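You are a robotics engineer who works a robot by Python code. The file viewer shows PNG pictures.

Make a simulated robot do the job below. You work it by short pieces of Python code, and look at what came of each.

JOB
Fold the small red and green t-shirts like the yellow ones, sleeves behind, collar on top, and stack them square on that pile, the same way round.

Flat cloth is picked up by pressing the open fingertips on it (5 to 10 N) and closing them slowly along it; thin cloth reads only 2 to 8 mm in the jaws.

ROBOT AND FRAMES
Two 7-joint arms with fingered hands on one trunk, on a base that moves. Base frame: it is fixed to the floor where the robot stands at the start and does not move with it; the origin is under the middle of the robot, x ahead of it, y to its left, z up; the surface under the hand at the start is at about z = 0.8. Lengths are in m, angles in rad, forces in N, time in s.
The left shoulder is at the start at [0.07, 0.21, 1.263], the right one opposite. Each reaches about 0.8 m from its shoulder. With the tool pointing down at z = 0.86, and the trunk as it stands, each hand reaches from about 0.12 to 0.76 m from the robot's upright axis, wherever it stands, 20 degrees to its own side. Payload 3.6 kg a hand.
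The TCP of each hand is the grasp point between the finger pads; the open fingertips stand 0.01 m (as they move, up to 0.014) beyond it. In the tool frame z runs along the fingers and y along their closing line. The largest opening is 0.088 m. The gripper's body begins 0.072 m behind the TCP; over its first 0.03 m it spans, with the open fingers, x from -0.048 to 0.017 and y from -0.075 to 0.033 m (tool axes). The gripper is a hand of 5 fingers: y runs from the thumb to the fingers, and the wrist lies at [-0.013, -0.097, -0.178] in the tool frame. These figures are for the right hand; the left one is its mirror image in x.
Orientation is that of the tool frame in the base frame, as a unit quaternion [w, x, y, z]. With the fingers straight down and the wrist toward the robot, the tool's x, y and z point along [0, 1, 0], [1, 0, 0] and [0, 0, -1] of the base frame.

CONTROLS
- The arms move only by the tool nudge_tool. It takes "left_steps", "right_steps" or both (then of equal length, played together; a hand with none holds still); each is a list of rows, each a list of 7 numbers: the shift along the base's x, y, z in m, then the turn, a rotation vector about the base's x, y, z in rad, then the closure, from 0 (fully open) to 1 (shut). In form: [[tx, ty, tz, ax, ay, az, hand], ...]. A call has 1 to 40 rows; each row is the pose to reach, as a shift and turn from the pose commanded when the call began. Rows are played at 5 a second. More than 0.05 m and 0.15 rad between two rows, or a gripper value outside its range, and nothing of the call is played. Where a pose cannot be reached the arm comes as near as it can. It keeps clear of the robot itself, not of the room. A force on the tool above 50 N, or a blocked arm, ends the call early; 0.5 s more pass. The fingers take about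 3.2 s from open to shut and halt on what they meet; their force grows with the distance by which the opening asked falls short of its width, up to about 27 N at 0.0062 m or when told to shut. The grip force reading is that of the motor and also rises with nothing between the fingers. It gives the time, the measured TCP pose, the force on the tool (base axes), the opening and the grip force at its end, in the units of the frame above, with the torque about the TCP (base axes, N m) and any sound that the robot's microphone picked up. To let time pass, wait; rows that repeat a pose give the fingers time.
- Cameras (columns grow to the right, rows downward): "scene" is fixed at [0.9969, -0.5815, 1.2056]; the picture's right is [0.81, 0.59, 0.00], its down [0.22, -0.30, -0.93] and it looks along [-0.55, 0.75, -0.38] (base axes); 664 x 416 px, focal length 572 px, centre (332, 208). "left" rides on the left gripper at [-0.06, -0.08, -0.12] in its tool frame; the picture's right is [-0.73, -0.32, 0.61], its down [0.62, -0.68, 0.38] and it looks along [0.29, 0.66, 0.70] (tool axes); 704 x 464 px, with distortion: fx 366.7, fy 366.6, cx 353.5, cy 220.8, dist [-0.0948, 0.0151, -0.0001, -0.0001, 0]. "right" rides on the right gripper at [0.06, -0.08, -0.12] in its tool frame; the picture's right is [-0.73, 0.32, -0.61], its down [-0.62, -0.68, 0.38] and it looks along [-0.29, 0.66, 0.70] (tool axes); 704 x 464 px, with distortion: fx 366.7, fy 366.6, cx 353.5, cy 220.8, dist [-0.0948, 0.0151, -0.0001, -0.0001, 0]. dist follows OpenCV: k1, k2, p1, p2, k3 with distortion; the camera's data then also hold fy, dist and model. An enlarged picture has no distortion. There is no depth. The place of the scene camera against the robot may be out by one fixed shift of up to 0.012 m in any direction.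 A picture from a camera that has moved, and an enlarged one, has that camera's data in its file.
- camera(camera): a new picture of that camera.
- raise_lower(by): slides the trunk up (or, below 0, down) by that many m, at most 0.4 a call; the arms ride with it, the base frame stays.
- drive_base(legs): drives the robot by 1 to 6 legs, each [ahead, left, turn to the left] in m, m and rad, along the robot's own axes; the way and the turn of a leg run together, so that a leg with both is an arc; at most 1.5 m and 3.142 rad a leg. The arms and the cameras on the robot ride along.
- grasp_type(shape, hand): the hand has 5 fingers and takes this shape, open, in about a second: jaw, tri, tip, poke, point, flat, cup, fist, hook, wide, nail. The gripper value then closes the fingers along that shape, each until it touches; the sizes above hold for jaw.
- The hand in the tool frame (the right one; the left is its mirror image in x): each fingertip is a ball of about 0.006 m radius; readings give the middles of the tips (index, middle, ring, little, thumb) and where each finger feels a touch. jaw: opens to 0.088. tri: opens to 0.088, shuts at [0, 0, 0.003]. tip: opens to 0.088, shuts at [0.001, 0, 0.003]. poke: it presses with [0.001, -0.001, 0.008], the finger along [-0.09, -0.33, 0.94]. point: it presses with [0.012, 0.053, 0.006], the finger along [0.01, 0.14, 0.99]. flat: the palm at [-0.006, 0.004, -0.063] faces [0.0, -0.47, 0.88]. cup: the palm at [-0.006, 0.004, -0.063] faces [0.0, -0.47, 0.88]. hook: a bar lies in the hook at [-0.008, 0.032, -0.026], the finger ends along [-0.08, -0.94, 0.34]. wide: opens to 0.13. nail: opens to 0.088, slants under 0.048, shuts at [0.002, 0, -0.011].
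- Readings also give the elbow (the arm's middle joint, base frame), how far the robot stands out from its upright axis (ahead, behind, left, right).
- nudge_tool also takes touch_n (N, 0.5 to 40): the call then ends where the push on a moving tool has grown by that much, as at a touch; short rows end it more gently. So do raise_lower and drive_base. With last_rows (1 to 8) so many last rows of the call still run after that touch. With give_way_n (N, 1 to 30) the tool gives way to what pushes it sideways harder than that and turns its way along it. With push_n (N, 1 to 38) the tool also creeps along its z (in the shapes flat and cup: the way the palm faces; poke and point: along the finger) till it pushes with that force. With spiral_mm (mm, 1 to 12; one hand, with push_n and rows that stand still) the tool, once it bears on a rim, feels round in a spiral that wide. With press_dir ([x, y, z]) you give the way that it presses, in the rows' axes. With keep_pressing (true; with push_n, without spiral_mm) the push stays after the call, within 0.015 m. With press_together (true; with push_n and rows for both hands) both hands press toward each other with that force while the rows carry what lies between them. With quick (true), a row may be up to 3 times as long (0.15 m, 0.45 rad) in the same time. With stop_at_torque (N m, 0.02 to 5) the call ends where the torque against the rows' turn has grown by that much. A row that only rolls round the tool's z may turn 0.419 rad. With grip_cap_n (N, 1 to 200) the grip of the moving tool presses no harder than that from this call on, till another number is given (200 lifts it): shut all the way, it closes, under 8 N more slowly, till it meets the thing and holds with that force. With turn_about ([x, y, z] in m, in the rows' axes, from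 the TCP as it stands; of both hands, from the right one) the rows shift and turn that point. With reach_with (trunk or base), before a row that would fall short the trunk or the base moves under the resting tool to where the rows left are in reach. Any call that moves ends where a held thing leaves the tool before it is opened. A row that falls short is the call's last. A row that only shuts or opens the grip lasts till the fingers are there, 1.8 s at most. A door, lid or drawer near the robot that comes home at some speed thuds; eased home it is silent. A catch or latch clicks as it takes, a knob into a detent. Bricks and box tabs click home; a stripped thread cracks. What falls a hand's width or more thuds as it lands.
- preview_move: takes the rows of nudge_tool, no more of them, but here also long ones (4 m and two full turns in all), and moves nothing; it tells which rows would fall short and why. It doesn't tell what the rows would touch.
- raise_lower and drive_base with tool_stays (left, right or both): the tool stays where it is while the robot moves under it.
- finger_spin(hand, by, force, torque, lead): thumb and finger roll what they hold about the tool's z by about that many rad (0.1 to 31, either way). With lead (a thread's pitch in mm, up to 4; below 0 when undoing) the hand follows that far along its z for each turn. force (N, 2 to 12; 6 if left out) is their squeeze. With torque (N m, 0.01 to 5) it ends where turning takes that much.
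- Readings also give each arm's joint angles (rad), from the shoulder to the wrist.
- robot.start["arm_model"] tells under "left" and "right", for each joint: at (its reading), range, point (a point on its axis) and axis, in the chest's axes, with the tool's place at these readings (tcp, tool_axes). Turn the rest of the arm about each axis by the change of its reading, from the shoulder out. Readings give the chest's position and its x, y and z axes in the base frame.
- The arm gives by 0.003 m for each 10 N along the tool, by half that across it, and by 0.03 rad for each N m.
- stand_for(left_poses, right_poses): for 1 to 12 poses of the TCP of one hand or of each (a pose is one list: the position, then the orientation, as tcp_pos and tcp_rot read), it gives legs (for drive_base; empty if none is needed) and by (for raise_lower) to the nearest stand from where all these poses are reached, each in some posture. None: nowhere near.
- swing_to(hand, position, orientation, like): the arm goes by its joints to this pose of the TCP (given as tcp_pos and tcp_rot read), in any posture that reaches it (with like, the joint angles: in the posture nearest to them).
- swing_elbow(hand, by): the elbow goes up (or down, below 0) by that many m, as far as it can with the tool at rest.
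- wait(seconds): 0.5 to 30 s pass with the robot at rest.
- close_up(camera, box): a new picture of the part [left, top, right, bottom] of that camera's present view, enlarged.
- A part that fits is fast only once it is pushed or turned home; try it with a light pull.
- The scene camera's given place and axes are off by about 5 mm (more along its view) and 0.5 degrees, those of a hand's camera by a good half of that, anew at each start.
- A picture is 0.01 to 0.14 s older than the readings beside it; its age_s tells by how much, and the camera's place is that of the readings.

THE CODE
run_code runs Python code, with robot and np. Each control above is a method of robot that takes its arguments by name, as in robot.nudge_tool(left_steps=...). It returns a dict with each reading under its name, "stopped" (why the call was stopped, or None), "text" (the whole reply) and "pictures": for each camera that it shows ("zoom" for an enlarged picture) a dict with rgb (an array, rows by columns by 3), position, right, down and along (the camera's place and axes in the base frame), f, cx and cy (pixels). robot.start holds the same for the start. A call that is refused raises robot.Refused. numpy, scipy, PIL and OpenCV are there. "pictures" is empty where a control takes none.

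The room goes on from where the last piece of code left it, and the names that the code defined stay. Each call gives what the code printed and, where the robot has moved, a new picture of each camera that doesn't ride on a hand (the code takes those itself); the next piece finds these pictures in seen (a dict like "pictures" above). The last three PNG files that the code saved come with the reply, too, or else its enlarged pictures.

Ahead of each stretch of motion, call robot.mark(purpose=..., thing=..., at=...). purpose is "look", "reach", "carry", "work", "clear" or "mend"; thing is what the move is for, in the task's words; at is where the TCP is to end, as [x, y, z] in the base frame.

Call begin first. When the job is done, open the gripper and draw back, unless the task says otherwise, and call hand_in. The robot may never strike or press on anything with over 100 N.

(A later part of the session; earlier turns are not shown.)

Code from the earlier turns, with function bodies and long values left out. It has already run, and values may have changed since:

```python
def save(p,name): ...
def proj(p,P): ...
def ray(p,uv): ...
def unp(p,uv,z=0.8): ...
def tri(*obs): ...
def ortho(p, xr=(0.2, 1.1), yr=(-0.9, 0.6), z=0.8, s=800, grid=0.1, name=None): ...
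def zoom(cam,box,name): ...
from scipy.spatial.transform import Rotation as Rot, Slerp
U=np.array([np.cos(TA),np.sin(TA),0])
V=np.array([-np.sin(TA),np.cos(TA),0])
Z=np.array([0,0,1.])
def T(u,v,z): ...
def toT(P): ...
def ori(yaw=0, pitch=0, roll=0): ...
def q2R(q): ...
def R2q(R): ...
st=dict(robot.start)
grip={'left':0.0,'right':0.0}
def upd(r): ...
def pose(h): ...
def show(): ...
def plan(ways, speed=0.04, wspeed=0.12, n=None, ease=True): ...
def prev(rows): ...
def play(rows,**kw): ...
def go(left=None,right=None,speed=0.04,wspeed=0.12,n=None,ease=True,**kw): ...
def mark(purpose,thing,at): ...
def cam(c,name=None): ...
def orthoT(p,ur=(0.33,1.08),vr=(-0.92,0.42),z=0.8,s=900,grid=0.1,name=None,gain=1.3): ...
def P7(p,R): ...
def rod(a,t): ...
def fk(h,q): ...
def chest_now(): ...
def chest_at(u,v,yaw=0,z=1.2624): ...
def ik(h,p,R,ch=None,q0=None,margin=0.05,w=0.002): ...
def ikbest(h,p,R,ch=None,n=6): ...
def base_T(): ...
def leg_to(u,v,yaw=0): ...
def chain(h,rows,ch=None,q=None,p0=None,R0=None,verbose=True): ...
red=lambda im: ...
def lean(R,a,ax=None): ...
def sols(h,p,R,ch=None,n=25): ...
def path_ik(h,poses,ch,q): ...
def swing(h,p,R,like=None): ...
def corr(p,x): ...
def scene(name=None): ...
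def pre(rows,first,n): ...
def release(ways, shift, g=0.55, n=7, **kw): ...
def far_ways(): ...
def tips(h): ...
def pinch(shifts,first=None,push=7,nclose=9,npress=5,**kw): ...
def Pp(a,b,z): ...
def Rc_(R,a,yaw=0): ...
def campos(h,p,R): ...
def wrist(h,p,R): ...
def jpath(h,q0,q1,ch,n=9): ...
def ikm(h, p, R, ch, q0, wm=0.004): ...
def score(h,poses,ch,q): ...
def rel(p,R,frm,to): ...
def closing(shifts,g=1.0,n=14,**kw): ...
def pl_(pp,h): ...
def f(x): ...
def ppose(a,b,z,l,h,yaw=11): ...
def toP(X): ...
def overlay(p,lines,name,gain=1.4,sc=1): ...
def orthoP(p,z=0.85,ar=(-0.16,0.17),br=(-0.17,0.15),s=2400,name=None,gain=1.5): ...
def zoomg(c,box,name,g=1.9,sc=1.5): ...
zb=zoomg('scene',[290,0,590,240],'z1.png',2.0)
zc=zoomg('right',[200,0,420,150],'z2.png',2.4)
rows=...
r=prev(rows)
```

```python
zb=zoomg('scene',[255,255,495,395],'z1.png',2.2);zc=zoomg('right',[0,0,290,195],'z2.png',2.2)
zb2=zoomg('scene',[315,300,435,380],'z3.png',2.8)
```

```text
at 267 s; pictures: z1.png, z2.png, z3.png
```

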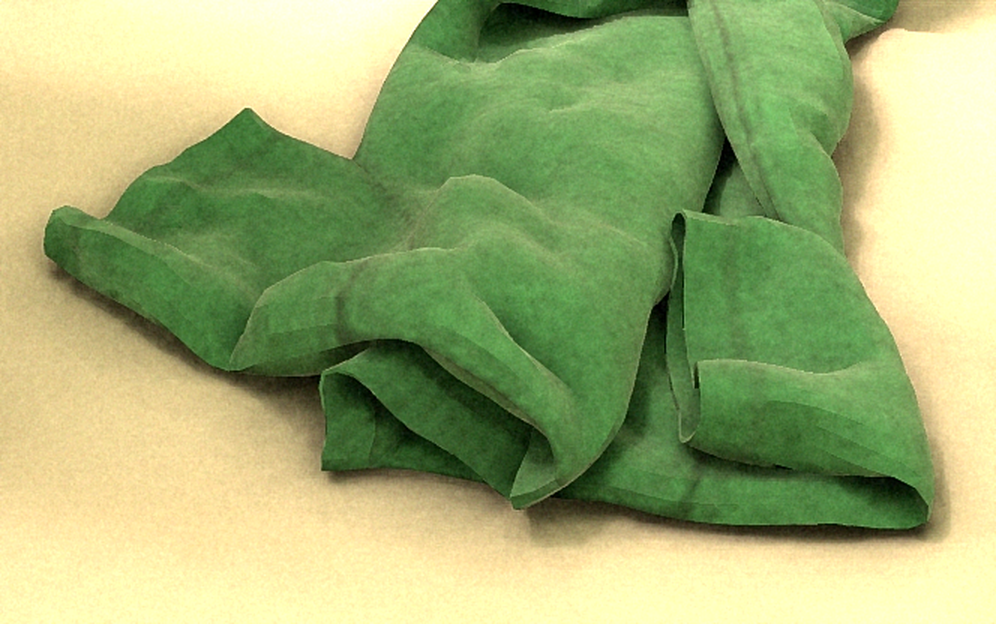

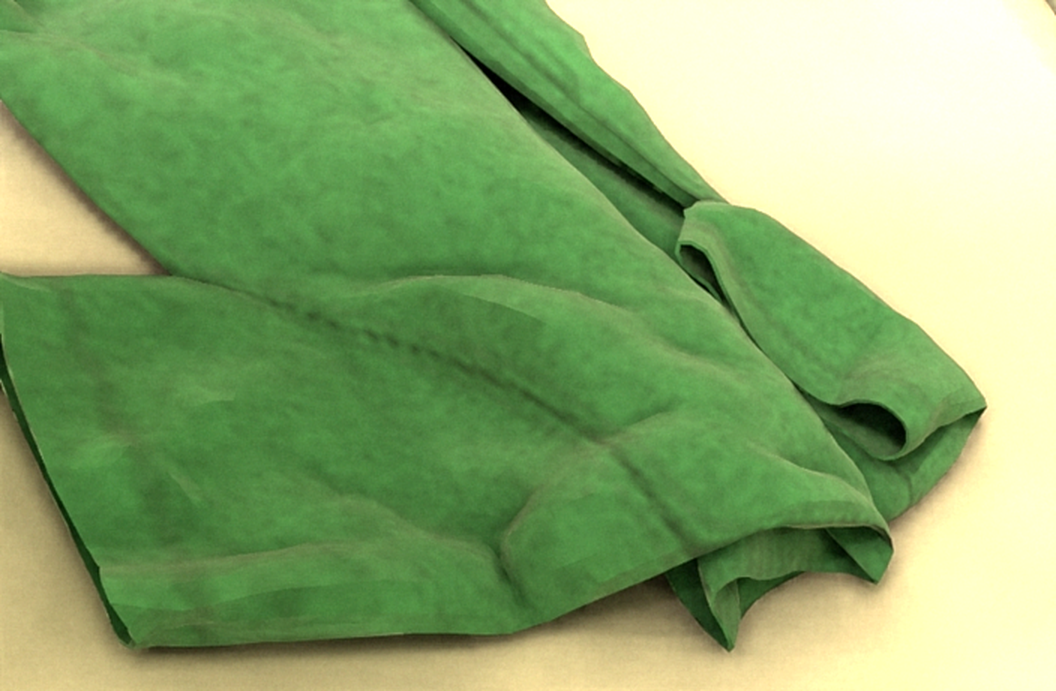

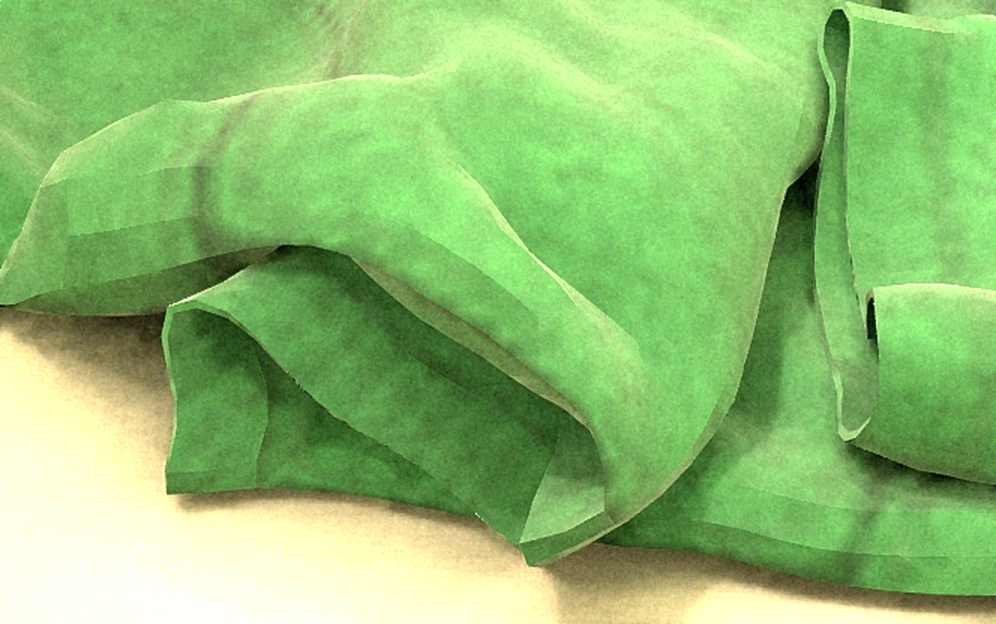

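```python
for n,a,b in (('S1seam',(335,345),(690,553)),('S1cuffTop',(48,250),(132,643)),('tip1',(517,507),(877,580)),('colfold',(324,468),(730,650)),('S2fold',(930,520),(986,406)),('S2cuffTop',(686,440),(885,460)),('S2cuffBot',(680,214),(680,245)),('S1armpit',(355,160),(170,273))):
    X,e=tri((zb,a),(zc,b));print(n,toT(X),np.round(e,4))
print('S2seam',toT(unp(zb,[(688,505)],0.81)))
mark('clear','green t-shirt',T(0.66,0.0,0.98))
rows=release({'left':[(T(0.66,0.10,0.90),None,0.2),(T(0.62,0.04,1.0),ori(-45),0.3)],'right':[(T(0.62,-0.40,0.95),ori(50,10),0.2),(T(0.66,-0.38,0.89),ori(75,15),0.4)]},{'left':Z*0.002,'right':np.zeros(3)},g=0.3,n=8,speed=0.03)
rows['right'][:8,6]=0;rows['right'][8:,6]=np.linspace(0,0.4,len(rows['right'])-8)
r=prev(rows)
if 'every row' in r['text']:
    play(rows);show();Lc=cam('left','l.png');Rc=cam('right','r.png')
```

```text
S1seam [ 0.6484 -0.2425  0.829 ] [0.0011 0.0011]
S1cuffTop [ 0.5332 -0.2125  0.8075] [0. 0.]
tip1 [ 0.7105 -0.2632  0.8119] [0.0002 0.0002]
colfold [ 0.6553 -0.2642  0.8047] [0.0003 0.0003]
S2fold [ 0.8039 -0.2137  0.8092] [0.0018 0.0018]
S2cuffTop [ 0.7407 -0.2247  0.8168] [0.0006 0.0006]
S2cuffBot [ 0.7091 -0.1439  0.8325] [0.0003 0.0003]
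S1armpit [ 0.5884 -0.1157  0.804 ] [0. 0.]
S2seam [[ 0.7477 -0.2403  0.81  ]]
every row is in reach
left fingertips at the last pose, as now bent (base frame): [[0.613, 0.119, 0.996], [0.621, 0.13, 0.997], [0.625, 0.146, 1.0], [0.634, 0.154, 1.01], [0.607, 0.128, 1.001]]
right fingertips at the last pose, as now bent (base frame): [[0.709, -0.232, 0.9], [0.723, -0.232, 0.9], [0.737, -0.235, 0.903], [0.749, -0.245, 0.916], [0.703, -0.328, 0.876]]
t 276.0 stopped: None
left T [0.6209 0.0404 1.0001] F [0.3, 0.0, 0.4] w 0.0609 g 0.1 elb [0.315 0.253 1.268] q [0.801, 1.196, -1.225, 1.885, -1.784, 0.665, 2.862]
right T [ 0.6597 -0.38    0.8901] F [1.4, 0.5, -0.6] w 0.054 g 0.0 elb [ 0.408 -0.652  1.17 ] q [0.506, 0.845, -1.047, 1.435, 1.957, -0.634, -1.368]
at 276 s; pictures: scene, l.png, r.png
```

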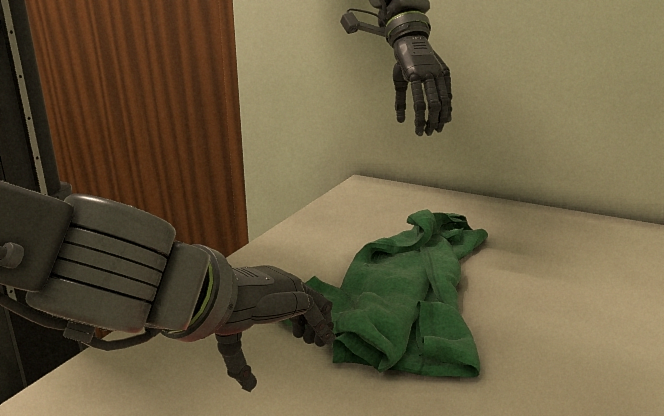

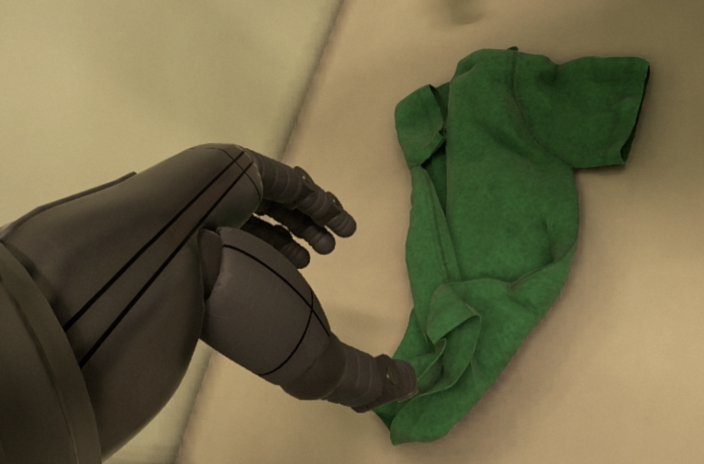

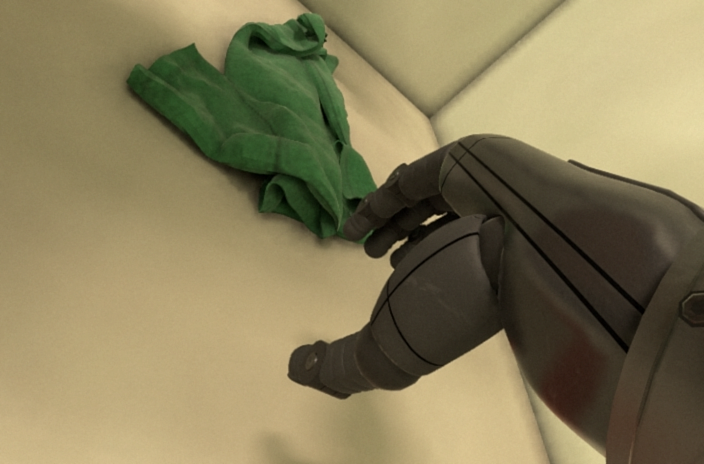

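```python
zc=zoomg('right',[245,160,362,245],'z1.png',3.2);orthoT(Lc,z=0.812,ur=(0.48,0.88),vr=(-0.32,0.18),s=2000,grid=0.05,name='ol.png',gain=2.2);
```

```text
at 276 s; pictures: z1.png, ol.png
```

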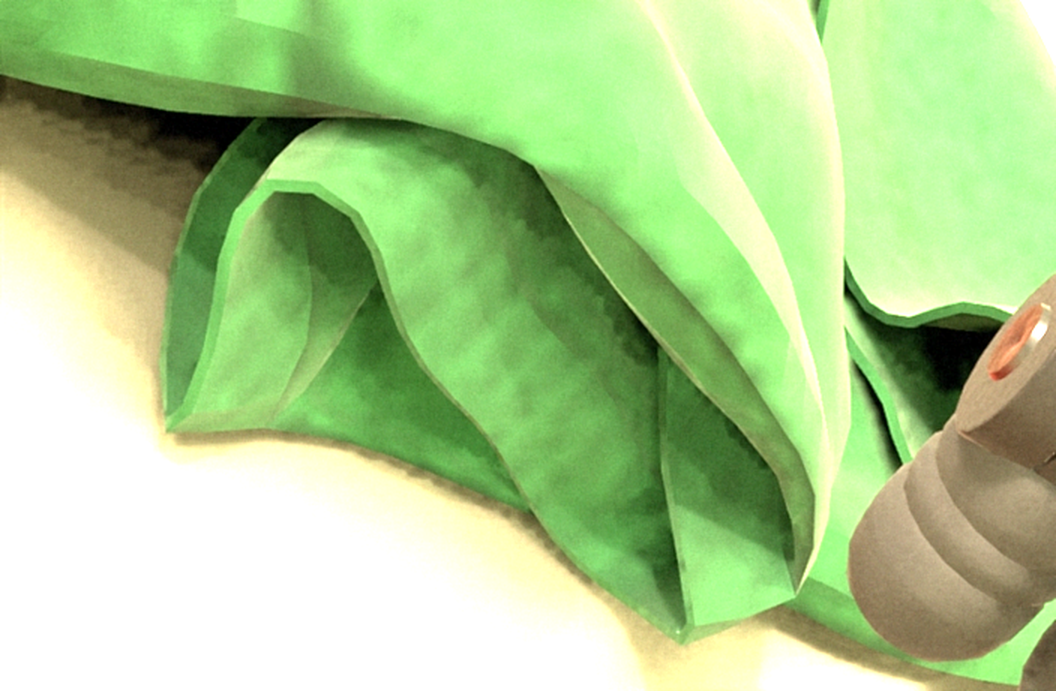

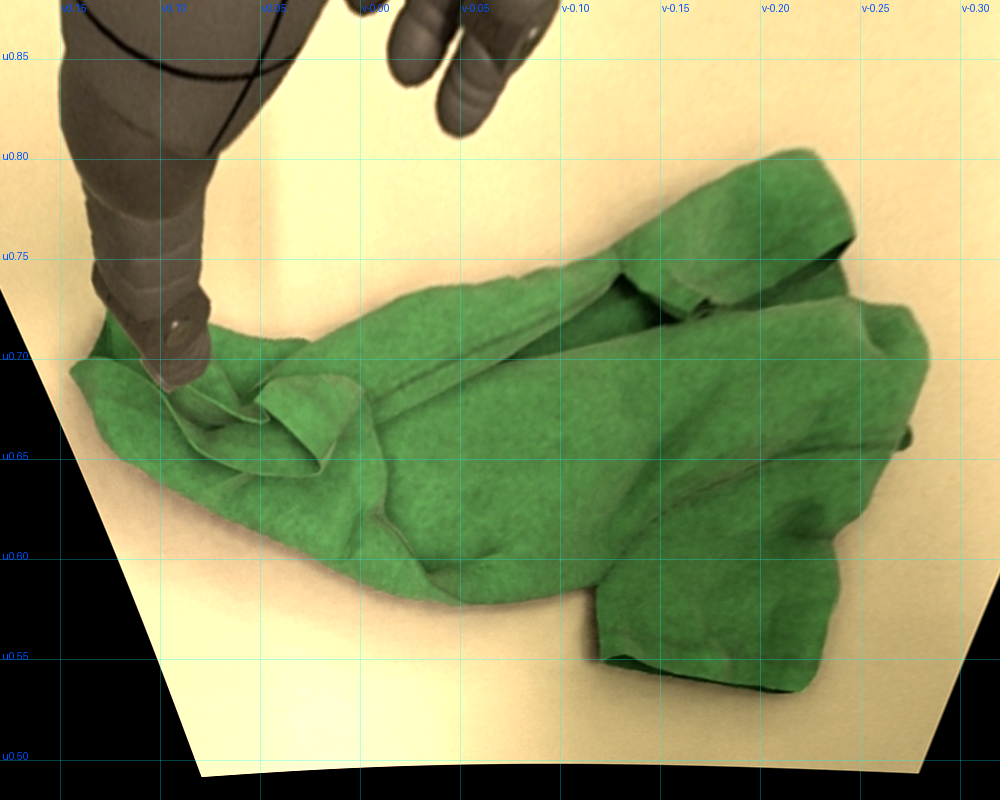

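```python
print(base_T())
for cz in (1.36,1.28):
  for by in (5,-10):
    ch=chest_at(0.183,-0.247,by,cz)
    pl=[(T(0.622,-0.228,0.88),ori(50)),(T(0.622,-0.228,0.81),ori(50)),(T(0.54,-0.18,0.83),ori(30)),(T(0.6,-0.10,1.0),ori(-20,10)),(T(0.72,-0.09,1.27),ori(-35,30)),(T(0.92,-0.09,1.2),ori(-35,30)),(T(0.7,-0.09,1.0),ori(-35,25)),(T(0.46,-0.09,0.83),ori(-35,25))]
    pr=[(T(0.75,-0.228,0.88),ori(90)),(T(0.75,-0.228,0.81),ori(90)),(T(0.7,-0.35,1.0),ori(30,10)),(T(0.72,-0.37,1.27),ori(5,30)),(T(0.92,-0.37,1.2),ori(5,30)),(T(0.7,-0.37,1.0),ori(5,25)),(T(0.46,-0.37,0.83),ori(5,25))]
    a=score('left',pl,ch,[0.7,0.3,-1.2,1.3,-0.3,-1.0,1.5]);b=score('right',pr,ch,st['right_joint angles'])
    print(cz,by,np.round(a[:4],3),np.round(b[:4],3));print(np.round(a[4],2)[[1,4,7]],np.round(b[4],2)[[1,3,6]])
```

```text
(np.float64(0.18336445710141297), np.float64(-0.2471376455983671), np.float64(4.720733508495852))
1.36 5 [ 0.007  0.02  -0.154  0.165] [ 0.235  0.02  -0.632 -0.347]
[[ 0.19 -0.35 -0.52  0.97 -0.88 -1.29  1.61]
 [ 0.75  0.67 -0.45  2.06  0.97 -1.11  0.15]
 [-0.4   0.7  -0.64  1.76  0.74  0.06 -0.43]] [[ 0.88 -0.05 -1.19  0.2   1.82 -0.82 -1.71]
 [ 1.83 -0.07 -2.55  0.05  2.49 -1.39  0.07]
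 [ 0.23  0.75 -1.76  1.81 -0.99 -1.39  2.07]]
1.36 -10 [ 0.002  0.02  -0.172  0.199] [ 0.195  0.02  -0.437 -0.369]
[[ 0.03 -0.31 -0.23  1.26 -0.95 -1.29  1.52]
 [ 0.34  1.06 -0.04  2.26  1.05 -0.99  0.3 ]
 [-0.74  0.63 -0.34  1.8   0.67  0.19 -0.37]] [[ 0.89 -0.27 -1.35  0.19  1.81 -0.74 -1.69]
 [ 1.81 -0.35 -1.66  0.05  1.61 -1.32  0.14]
 [ 0.05 -0.16 -0.73  0.05 -2.58 -1.39  2.97]]
1.28 5 [ 0.035  0.02  -0.157  0.158] [ 0.     0.02  -0.676 -0.443]
[[ 0.05 -0.38 -0.49  1.37 -0.93 -1.39  1.35]
 [ 0.98  0.62 -0.43  2.01  1.06 -1.28  0.21]
 [-0.6   0.71 -0.39  2.1   0.53 -0.18 -0.24]] [[ 0.95  0.14 -1.26  0.61  1.73 -0.94 -1.36]
 [ 1.78  1.   -1.45  2.29  0.73 -1.39  1.33]
 [ 0.09  0.88 -1.56  2.15 -1.   -1.39  1.82]]
1.28 -10 [ 0.033  0.02  -0.172  0.182] [ 0.199  0.02  -0.666 -0.374]
[[-0.05 -0.38 -0.23  1.59 -1.   -1.39  1.28]
 [ 0.68  1.01 -0.09  2.2   1.17 -1.24  0.31]
 [-0.95  0.59 -0.1   2.13  0.64 -0.02 -0.38]] [[ 1.01 -0.29 -1.33  0.2   1.79 -0.92 -1.59]
 [ 2.   -0.33 -2.44  0.05  2.48 -1.39  0.1 ]
 [ 0.57  0.72 -1.98  2.1  -0.82 -1.39  1.83]]
at 276 s; pictures: none, as the robot has not moved
```

```python
mark('reach','green t-shirt',T(0.62,-0.222,0.81))
go(right=[(T(0.75,-0.37,0.95),ori(85,5),0.3)])
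upd(robot.raise_lower(by=-0.06))
upd(robot.grasp_type(shape='tip',hand='right'));grip['right']=0
pl=T(0.62,-0.215,0.88);q,e,J=ikm('left',pl,ori(15),chest_now(),[0.5,0.2,-1.0,1.5,-0.6,-1.1,1.5]);print(q,e);jpath('left',st['left_joint angles'],q,chest_now(),7)
rows=plan({'left':[(T(0.62,-0.1,0.93),ori(-15),0.3),(pl,ori(15),0.3)]});r=prev(rows)
p0,R0_=pose('left');s=score('left',[(p0+r[:3],Rot.from_rotvec(r[3:6])*R0_) for r in rows['left']],chest_now(),st['left_joint angles']);print(np.round(s[:4],3),s[4][-1])
```

```text
[ 0.0351 -0.1463 -0.6099  1.7637 -0.5405 -1.3937  0.7323] 9.308332260907135e-05
  tcp [0.62 0.04 0.94] elb [0.31 0.25 1.21] wr [0.56 0.12 1.12]
  tcp [ 0.66 -0.1   0.98] elb [0.34 0.22 1.15] wr [0.57 0.05 1.09]
  tcp [ 0.7  -0.18  1.03] elb [0.35 0.17 1.1 ] wr [ 0.57 -0.02  1.07]
  tcp [ 0.73 -0.19  1.06] elb [0.35 0.11 1.05] wr [ 0.56 -0.09  1.05]
  tcp [ 0.75 -0.18  1.03] elb [0.33 0.05 1.02] wr [ 0.55 -0.15  1.05]
  tcp [ 0.71 -0.18  0.95] elb [ 0.3  -0.02  1.  ] wr [ 0.53 -0.19  1.05]
  tcp [ 0.62 -0.21  0.88] elb [ 0.27 -0.09  1.  ] wr [ 0.52 -0.23  1.06]
left hand would fall short: row 6, 7, 8, 9, 10, 11, 12 (row 6: joint 6, 7 at its end (1 is at the shoulder); short by 0.028 m and 0.105 rad; another posture of the arm reaches the last pose; with reach_with the robot looks for a place from which the rows are in reach)
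left fingertips at the last pose, as now bent (base frame): [[0.68, -0.112, 0.877], [0.675, -0.099, 0.877], [0.669, -0.086, 0.88], [0.666, -0.074, 0.891], [0.61, -0.137, 0.878]]
[ 0.118  0.02  -0.149  0.249] [-0.2965 -0.3814 -0.0123  1.8683 -2.8423  0.7746  2.7751]
at 280 s; pictures: scene
```

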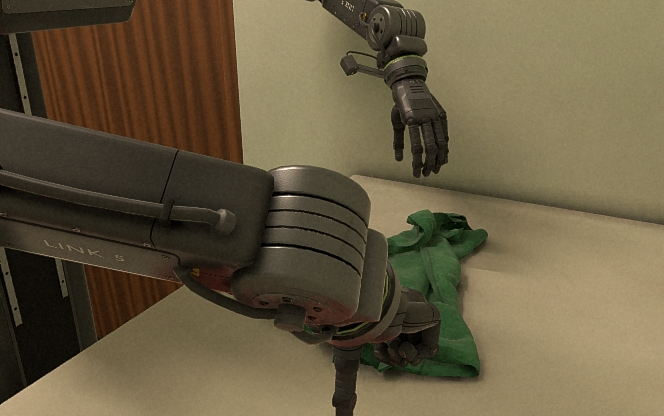

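```python
for yaw in (0,10):
    print(yaw)
    for m,q,e in sols('left',T(0.62,-0.222,0.81),ori(yaw),n=16)[:6]: print('%.2f'%m,np.round(q,2),np.round(e,2))
```

```text
0
0.28 [ 0.09  0.01 -0.7   1.59 -0.33 -1.13  0.69] [ 0.28 -0.04  0.99]
0.26 [ 1.08  0.23 -2.04  1.59  0.29 -1.16  1.87] [0.49 0.04 1.14]
0.21 [ 0.3   0.2  -1.02  1.59 -0.17 -1.21  1.01] [0.34 0.01 1.01]
0.18 [ 0.49  0.28 -1.27  1.59 -0.06 -1.23  1.22] [0.38 0.04 1.03]
0.18 [ 0.49  0.28 -1.27  1.59 -0.05 -1.23  1.23] [0.38 0.04 1.04]
0.18 [ 0.55  0.29 -1.35  1.59 -0.02 -1.23  1.29] [0.39 0.05 1.04]
10
0.25 [ 0.04 -0.1  -0.63  1.55 -0.5  -1.17  0.79] [ 0.27 -0.07  1.  ]
0.14 [ 1.06  0.18 -2.02  1.55  0.34 -1.27  1.99] [0.49 0.02 1.14]
0.12 [ 0.25  0.11 -0.96  1.55 -0.3  -1.29  1.1 ] [ 0.33 -0.01  1.  ]
0.09 [ 1.11  0.16 -2.08  1.55 -2.77  1.25 -1.1 ] [0.5  0.02 1.15]
0.08 [ 0.42  0.2  -1.18  1.55 -0.16 -1.33  1.3 ] [0.36 0.02 1.02]
0.07 [ 0.47  0.22 -1.24  1.55 -0.12 -1.34  1.35] [0.37 0.02 1.03]
at 280 s; pictures: none, as the robot has not moved
```

```python
pl=T(0.62,-0.215,0.87);q,e,J=ikm('left',pl,ori(-3,4),chest_now(),[1.0,0.25,-1.95,1.75,0.3,-1.25,1.8]);print(q,e);jpath('left',st['left_joint angles'],q,chest_now(),7)
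mark('reach','green t-shirt',T(0.62,-0.222,0.81))
swing('left',pl,ori(-3,4),q);upd(robot.grasp_type(shape='tip',hand='left'));grip['left']=0;show()
Lc=cam('left','l.png');Rc=cam('right','r.png');orthoT(Lc,z=0.808,ur=(0.5,0.75),vr=(-0.32,-0.1),s=3000,grid=0.02,name='ol.png',gain=2.2);
```

```text
[ 1.1686  0.3226 -2.0052  1.815   0.2594 -1.2591  1.8349] 2.3213958915580617e-05
  tcp [0.62 0.04 0.94] elb [0.31 0.25 1.21] wr [0.56 0.12 1.12]
  tcp [ 0.64 -0.08  0.97] elb [0.35 0.23 1.19] wr [0.57 0.06 1.09]
  tcp [ 0.66 -0.16  1.  ] elb [0.38 0.21 1.17] wr [0.57 0.   1.08]
  tcp [ 0.68 -0.21  1.  ] elb [0.42 0.18 1.16] wr [ 0.56 -0.06  1.06]
  tcp [ 0.69 -0.24  0.97] elb [0.45 0.14 1.16] wr [ 0.55 -0.11  1.05]
  tcp [ 0.67 -0.24  0.92] elb [0.47 0.11 1.16] wr [ 0.53 -0.16  1.05]
  tcp [ 0.62 -0.21  0.87] elb [0.5  0.07 1.17] wr [ 0.51 -0.2   1.04]
t 284.1 stopped: None
left T [ 0.6201 -0.2152  0.8697] F [0.4, -0.3, -0.2] w 0.0807 g 0.1 elb [0.497 0.066 1.17 ] q [1.171, 0.328, -2.011, 1.831, 0.251, -1.269, 1.84]
right T [ 0.7503 -0.3713  0.8902] F [0.4, 0.0, -0.4] w 0.0813 g 0.1 elb [ 0.493 -0.597  1.145] q [0.897, 0.656, -1.161, 1.129, 1.834, -0.99, -1.283]
at 284 s; pictures: scene, l.png, r.png, ol.png
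```

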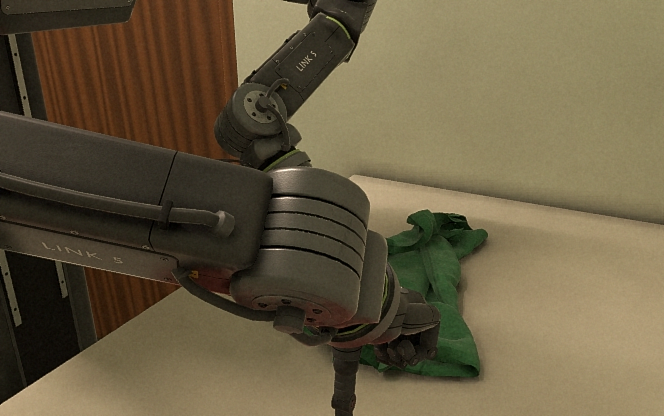

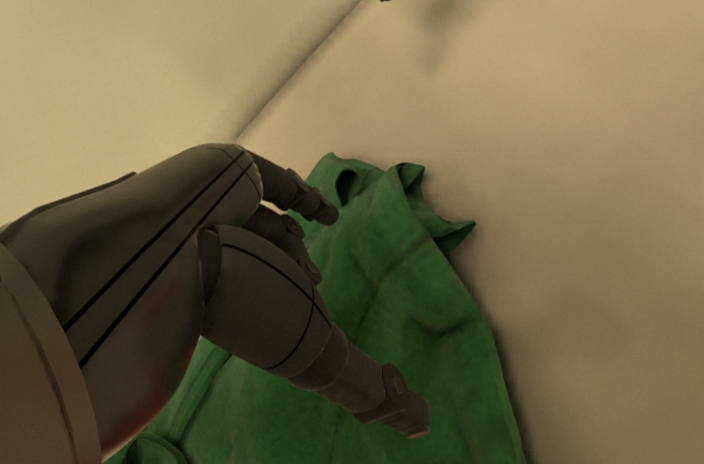

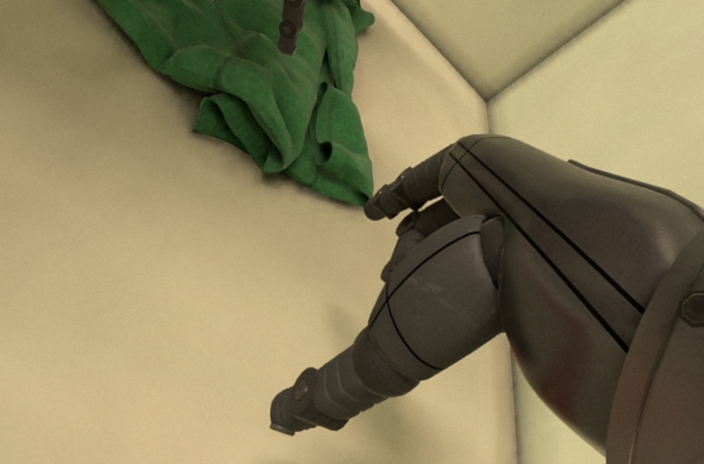

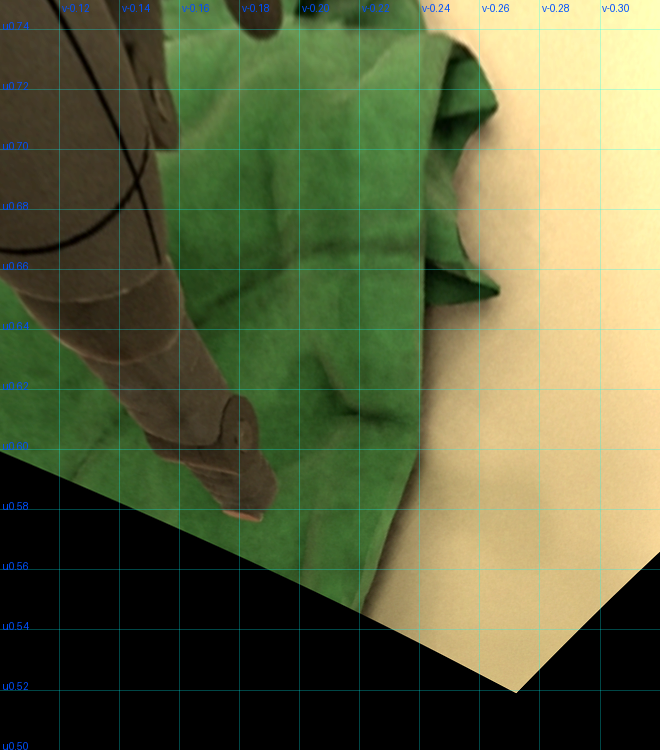

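```python
rows=plan({'left':[(T(0.613,-0.226,0.845),ori(-3),0.5),(T(0.612,-0.227,0.826),ori(-3),0.62)]},speed=0.012);r=prev(rows);play(rows)
mark('work','green t-shirt',T(0.615,-0.227,0.81))
pinch({'left':T(0.004,0,0)},first={'left':T(0,0,-0.014)},nclose=8,push=6);show()
if st['left_width']>0.0015:
    rows=plan({'left':[(T(0.60,-0.222,0.83),ori(-8),1),(T(0.51,-0.19,0.83),ori(-25),1)]},speed=0.02);r=prev(rows)
    if 'every row' in r['text']: mark('work','green t-shirt',T(0.51,-0.19,0.83));play(rows);show()
Lc=cam('left','l.png');Rc=cam('right','r.png');zc=zoomg('right',[0,0,400,260],'z1.png',2.2)
```

```text
every row is in reach
left fingertips at the last pose, as now bent (base frame): [[0.688, -0.13, 0.824], [0.635, -0.127, 0.866], [0.631, -0.116, 0.872], [0.629, -0.106, 0.877], [0.589, -0.14, 0.825]]
t 293.3 stopped: None
left T [ 0.6157 -0.2276  0.8103] F [-0.5, -1.4, 5.0] w 0.0072 g 27.3 elb [0.487 0.041 1.139] q [1.061, 0.248, -2.018, 1.614, 0.262, -1.143, 1.822]
right T [ 0.7503 -0.3717  0.8902] F [0.2, 0.5, -0.1] w 0.0813 g 0.1 elb [ 0.493 -0.596  1.145] q [0.897, 0.653, -1.161, 1.124, 1.834, -0.991, -1.286]
every row is in reach
left fingertips at the last pose, as now bent (base frame): [[0.539, -0.116, 0.826], [0.532, -0.105, 0.877], [0.534, -0.091, 0.883], [0.536, -0.082, 0.887], [0.526, -0.111, 0.827]]
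t 295.4 stopped: None
left T [ 0.5101 -0.1893  0.8278] F [0.7, -0.3, 0.2] w 0.0063 g 27.1 elb [0.466 0.111 1.155] q [1.105, 0.483, -2.206, 2.035, -0.009, -1.1, 1.73]
right T [ 0.7503 -0.3712  0.8901] F [0.6, 0.2, -0.1] w 0.0813 g 0.2 elb [ 0.493 -0.596  1.145] q [0.897, 0.654, -1.161, 1.126, 1.834, -0.991, -1.286]
at 296 s; pictures: scene, l.png, r.png, z1.png
```

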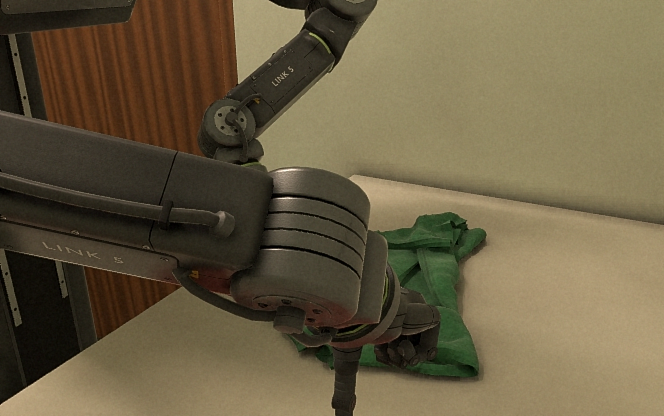

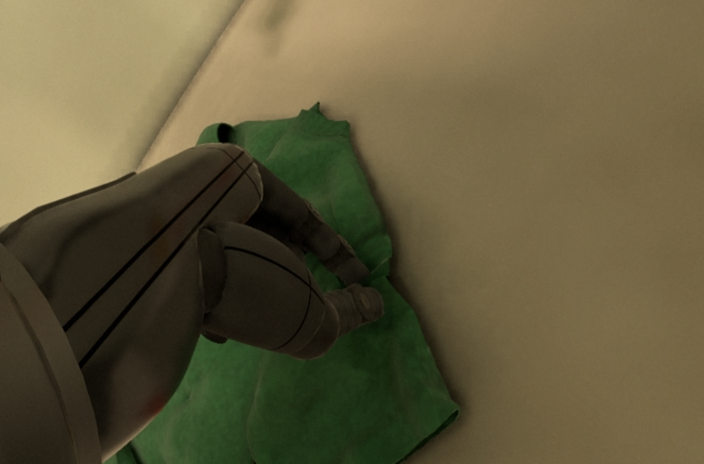

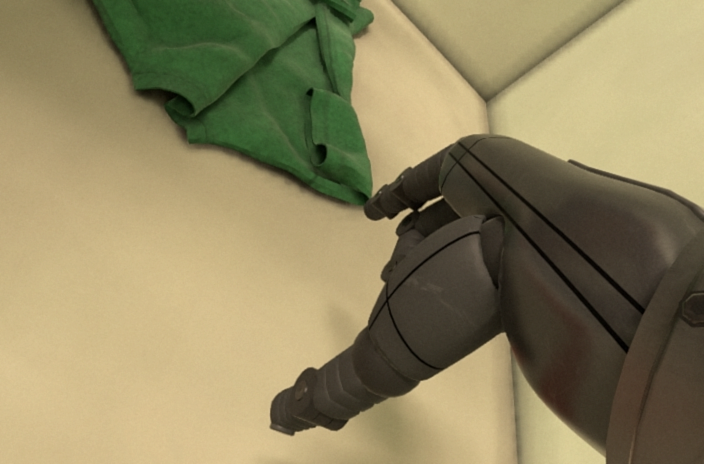

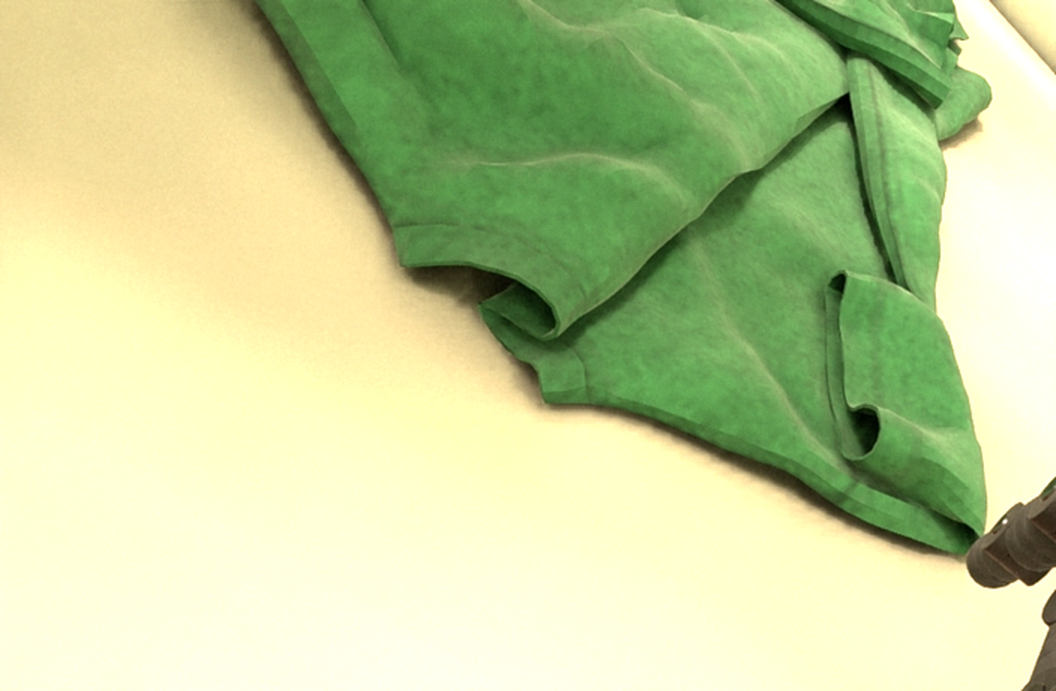

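```python
print(toT(unp(zc,[(545,402),(700,437),(780,468),(840,503),(965,553)],0.803)),toT(unp(zc,[(858,460),(830,400),(828,290)],0.815)))
rows=plan({'right':[(T(0.73,-0.27,0.865),ori(85),0.45),(T(0.722,-0.226,0.826),ori(88),0.62)]},speed=0.025);r=prev(rows)
if 'every row' in r['text']:
    mark('reach','green t-shirt',T(0.722,-0.222,0.81));play(rows);show();print(tips('right'))
    Rc=cam('right','r.png');orthoT(Rc,z=0.804,ur=(0.62,0.82),vr=(-0.3,-0.1),s=3000,grid=0.02,name='or.png',gain=2.2)
```

```text
[[ 0.6561 -0.2756  0.803 ]
 [ 0.6952 -0.2499  0.803 ]
 [ 0.7217 -0.2389  0.803 ]
 [ 0.7457 -0.2347  0.803 ]
 [ 0.7995 -0.214   0.803 ]] [[ 0.7415 -0.2248  0.815 ]
 [ 0.7232 -0.2083  0.815 ]
 [ 0.7026 -0.155   0.815 ]]
every row is in reach
right fingertips at the last pose, as now bent (base frame): [[0.741, -0.068, 0.824], [0.755, -0.119, 0.865], [0.768, -0.121, 0.872], [0.777, -0.121, 0.878], [0.752, -0.167, 0.825]]
t 300.2 stopped: None
left T [ 0.51   -0.1889  0.8282] F [0.9, -0.5, 0.4] w 0.0063 g 27.4 elb [0.466 0.112 1.156] q [1.105, 0.483, -2.206, 2.035, -0.007, -1.1, 1.73]
right T [ 0.7218 -0.2253  0.8259] F [0.8, -0.3, 0.3] w 0.0294 g 0.1 elb [ 0.515 -0.49   1.116] q [0.899, 0.293, -1.318, 0.949, 1.618, -0.838, -1.093]
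[[ 0.722  -0.2088  0.8228]
 [ 0.7308 -0.2282  0.8655]
 [ 0.7429 -0.232   0.8728]
 [ 0.7526 -0.232   0.8773]
 [ 0.7203 -0.2432  0.8241]]
at 300 s; pictures: scene, r.png, or.png
```

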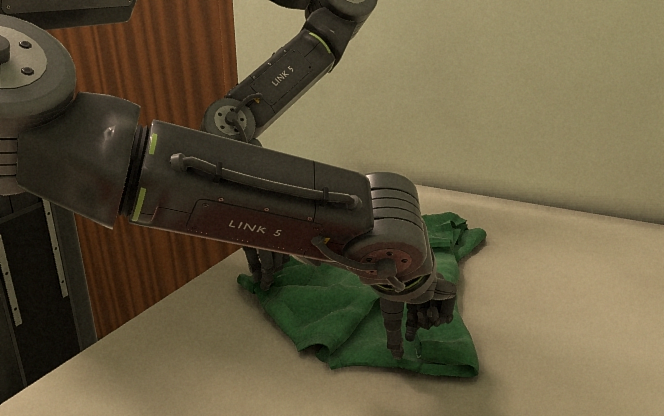

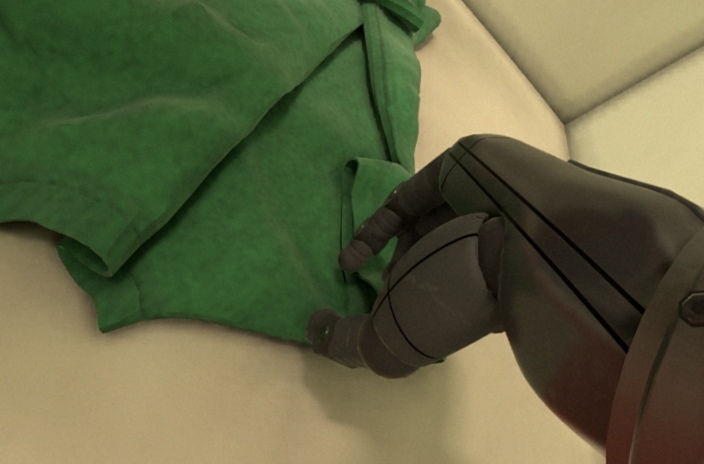

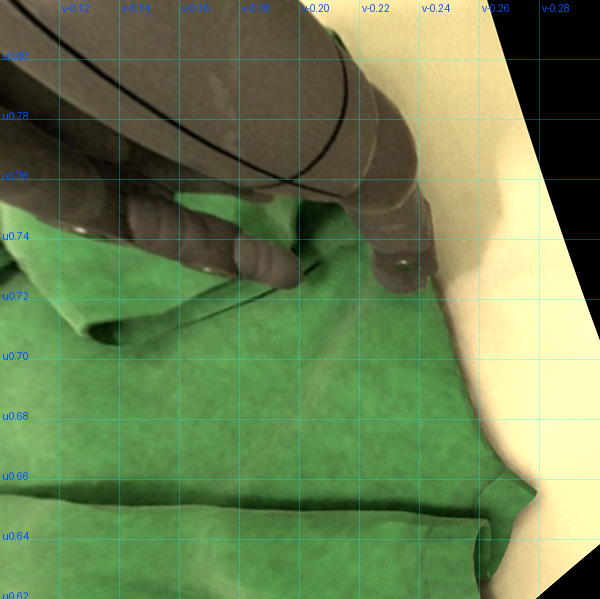

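```python
mark('work','green t-shirt',T(0.716,-0.222,0.81))
pinch({'right':T(0,0.006,0)},first={'right':T(-0.006,-0.002,-0.014)},nclose=8,push=6);show()
Rc=cam('right','r.png')
RL=pose('left')[1];RR=pose('right')[1]
def two(c,yaw,z,d,dz=0):
    # hand positions about centre c (u,v), line turned by yaw from the v axis
    e=Rot.from_euler('z',np.radians(yaw)).apply(V);m=T(c[0],c[1],z);return m+e*d/2-Z*dz/2,m-e*d/2+Z*dz/2
seq=[((0.615,-0.205),78,0.88,0.215,-25,80,0),((0.63,-0.20),50,1.02,0.23,-45,50,8),((0.68,-0.21),20,1.17,0.24,-60,22,20),((0.72,-0.23),0,1.27,0.245,-70,2,28)]
wl=[];wr=[]
for c,yaw,z,d,yl,yr,ln in seq:
    a,b=two(c,yaw,z,d,0.01);wl.append((a,lean(ori(yl),-ln),1));wr.append((b,lean(ori(yr),-ln),1))
rows=plan({'left':wl,'right':wr},speed=0.035);r=prev(rows)
for h in rows:
    p0,R0_=pose(h);s=score(h,[(p0+r[:3],Rot.from_rotvec(r[3:6])*R0_) for r in rows[h]],chest_now(),st[h+'_joint angles']);print(np.round(s[:4],3),s[4][-1])
```

```text
t 304.2 stopped: None
left T [ 0.5096 -0.1889  0.8283] F [0.6, -0.3, 0.1] w 0.0063 g 27.2 elb [0.466 0.112 1.156] q [1.105, 0.483, -2.206, 2.033, -0.005, -1.096, 1.73]
right T [ 0.7159 -0.2214  0.8097] F [-0.7, -1.1, 7.4] w 0.0066 g 26.9 elb [ 0.51  -0.481  1.108] q [0.869, 0.258, -1.304, 0.894, 1.618, -0.82, -1.14]
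every row is in reach
left fingertips at the last pose, as now bent (base frame): [[0.733, -0.009, 1.263], [0.71, 0.0, 1.311], [0.718, 0.007, 1.322], [0.723, 0.013, 1.33], [0.726, 0.003, 1.262]]
right fingertips at the last pose, as now bent (base frame): [[0.769, -0.24, 1.274], [0.741, -0.254, 1.315], [0.737, -0.268, 1.318], [0.738, -0.278, 1.323], [0.758, -0.243, 1.268]]
[0.    0.04  0.113 0.229] [ 2.1714  0.8213 -1.975   1.8682  1.8648 -0.5995 -0.4613]
[ 0.     0.106 -0.655 -0.483] [ 2.3691  0.8065 -2.1346  2.2652  0.8285 -1.2201  1.6977]
at 304 s; pictures: scene, r.png
```

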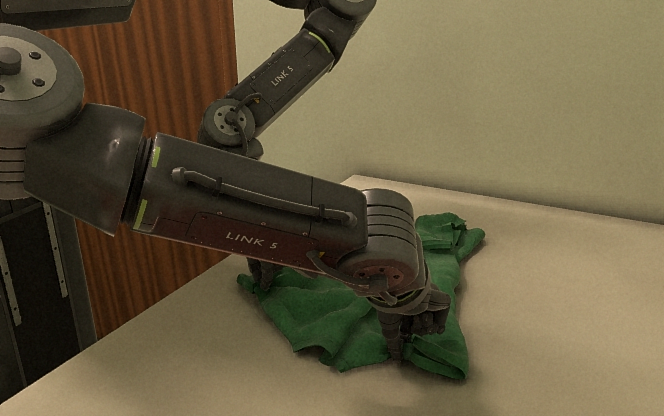

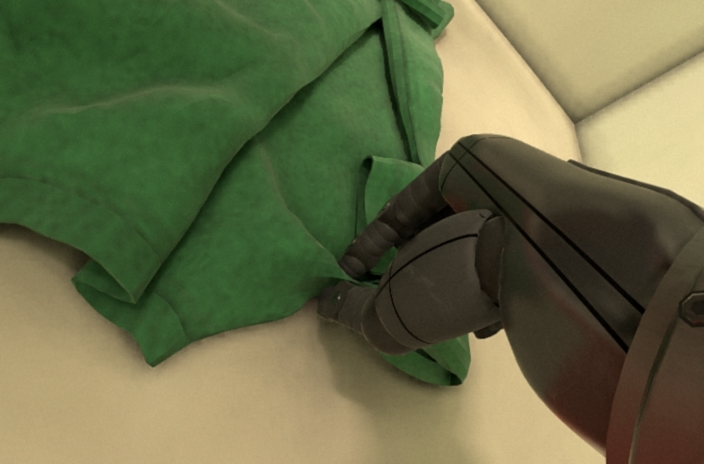

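```python
seq=[((0.615,-0.205),78,0.87,0.215,-25,80,0),((0.63,-0.20),50,0.98,0.23,-45,50,6),((0.68,-0.21),20,1.10,0.24,-60,22,16),((0.72,-0.23),0,1.19,0.245,-70,2,22)]
wl=[];wr=[]
for c,yaw,z,d,yl,yr,ln in seq:
    a,b=two(c,yaw,z,d,0.01);wl.append((a,lean(ori(yl),-ln),1));wr.append((b,lean(ori(yr),-ln),1))
rows=plan({'left':wl,'right':wr},speed=0.035);r=prev(rows)
if 'every row' in r['text']:
    mark('work','green t-shirt',wr[-1][0]+Z*0.09);play(rows);show();upd(robot.raise_lower(by=0.09));show()
    Lc=cam('left','l.png');Rc=cam('right','r.png')
```

```text
every row is in reach
left fingertips at the last pose, as now bent (base frame): [[0.733, -0.009, 1.182], [0.715, 0.001, 1.232], [0.724, 0.008, 1.243], [0.73, 0.014, 1.25], [0.726, 0.003, 1.182]]
right fingertips at the last pose, as now bent (base frame): [[0.769, -0.24, 1.193], [0.745, -0.253, 1.237], [0.742, -0.268, 1.241], [0.743, -0.278, 1.245], [0.758, -0.243, 1.188]]
t 309.0 stopped: None
left T [ 0.7209 -0.1072  1.1843] F [0.5, -0.9, 0.3] w 0.0045 g 26.4 elb [0.426 0.191 1.39 ] q [2.037, 0.812, -2.023, 1.881, 1.785, -0.543, -0.424]
right T [ 0.7198 -0.3522  1.193 ] F [-0.3, 0.8, -1.6] w 0.0051 g 27.0 elb [ 0.498 -0.654  1.338] q [1.778, 0.902, -1.702, 2.279, 0.658, -1.419, 1.525]
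t 310.8 stopped: None
left T [ 0.7213 -0.1073  1.2736] F [0.6, -0.3, -0.3] w 0.0045 g 27.4 elb [0.426 0.191 1.48 ] q [2.039, 0.81, -2.025, 1.881, 1.785, -0.541, -0.424]
right T [ 0.7205 -0.3517  1.2821] F [-0.5, 1.1, -2.0] w 0.0051 g 26.8 elb [ 0.498 -0.653  1.43 ] q [1.791, 0.899, -1.721, 2.278, 0.658, -1.412, 1.534]
at 311 s; pictures: scene, l.png, r.png
```

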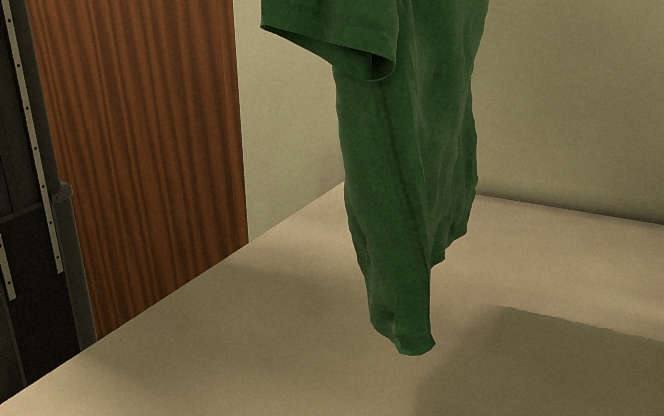

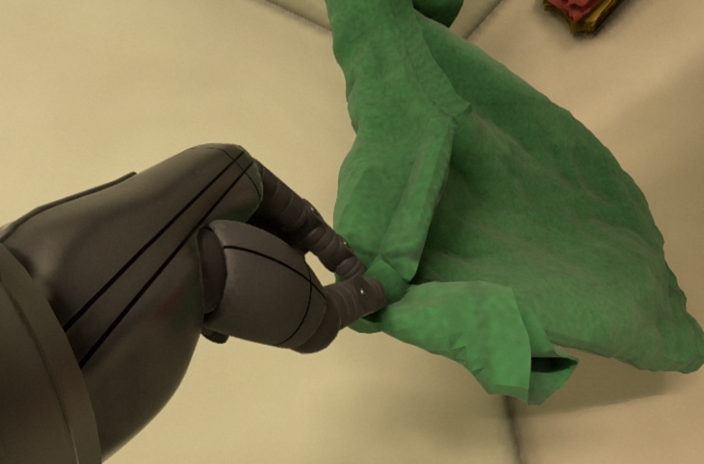

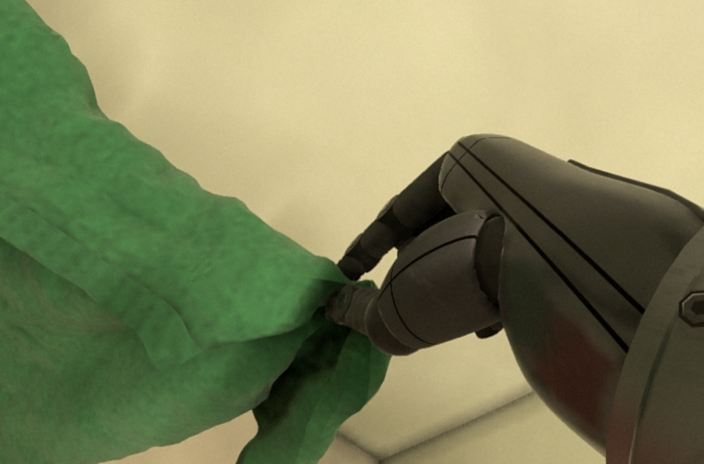

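```python
zb=zoomg('scene',[250,130,560,370],'z1.png',2.4);za=zoomg('left',[400,60,704,420],'z2.png',1.8)
S=scene()
for a in ((415,355),(435,345),(372,320),(445,250),(467,232),(262,27),(385,80)):
    d=ray(S,a)[0];o=np.array(S['position']);print(a,[np.round(toT(o+d*(u-o@U)/(d@U)),3) for u in (0.70,0.73,0.76)])
print(toT(unp(Lc,[(700,365),(665,250),(630,180),(560,105),(480,50),(650,368),(580,350)],0.88)))
```

```text
(415, 355) [array([ 0.7  , -0.118,  0.735]), array([ 0.73 , -0.209,  0.804]), array([ 0.76 , -0.3  ,  0.874])]
(435, 345) [array([ 0.7  , -0.028,  0.693]), array([ 0.73 , -0.132,  0.769]), array([ 0.76 , -0.237,  0.846])]
(372, 320) [array([ 0.7  , -0.263,  0.872]), array([ 0.73 , -0.332,  0.921]), array([ 0.76 , -0.402,  0.97 ])]
(445, 250) [array([ 0.7  , -0.014,  0.843]), array([ 0.73 , -0.121,  0.897]), array([ 0.76 , -0.228,  0.95 ])]
(467, 232) [array([0.7  , 0.103, 0.824]), array([ 0.73 , -0.021,  0.88 ]), array([ 0.76 , -0.146,  0.936])]
(262, 27) [array([ 0.7  , -0.434,  1.17 ]), array([ 0.73 , -0.478,  1.174]), array([ 0.76 , -0.521,  1.178])]
(385, 80) [array([ 0.7  , -0.248,  1.112]), array([ 0.73 , -0.32 ,  1.125]), array([ 0.76 , -0.391,  1.138])]
[[ 0.7275 -0.0779  0.88  ]
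 [ 0.7112 -0.1968  0.88  ]
 [ 0.7098 -0.2912  0.88  ]
 [ 0.7427 -0.4538  0.88  ]
 [ 0.825  -0.6951  0.88  ]
 [ 0.773  -0.0845  0.88  ]
 [ 0.8427 -0.1201  0.88  ]]
at 312 s; pictures: z1.png, z2.png
```

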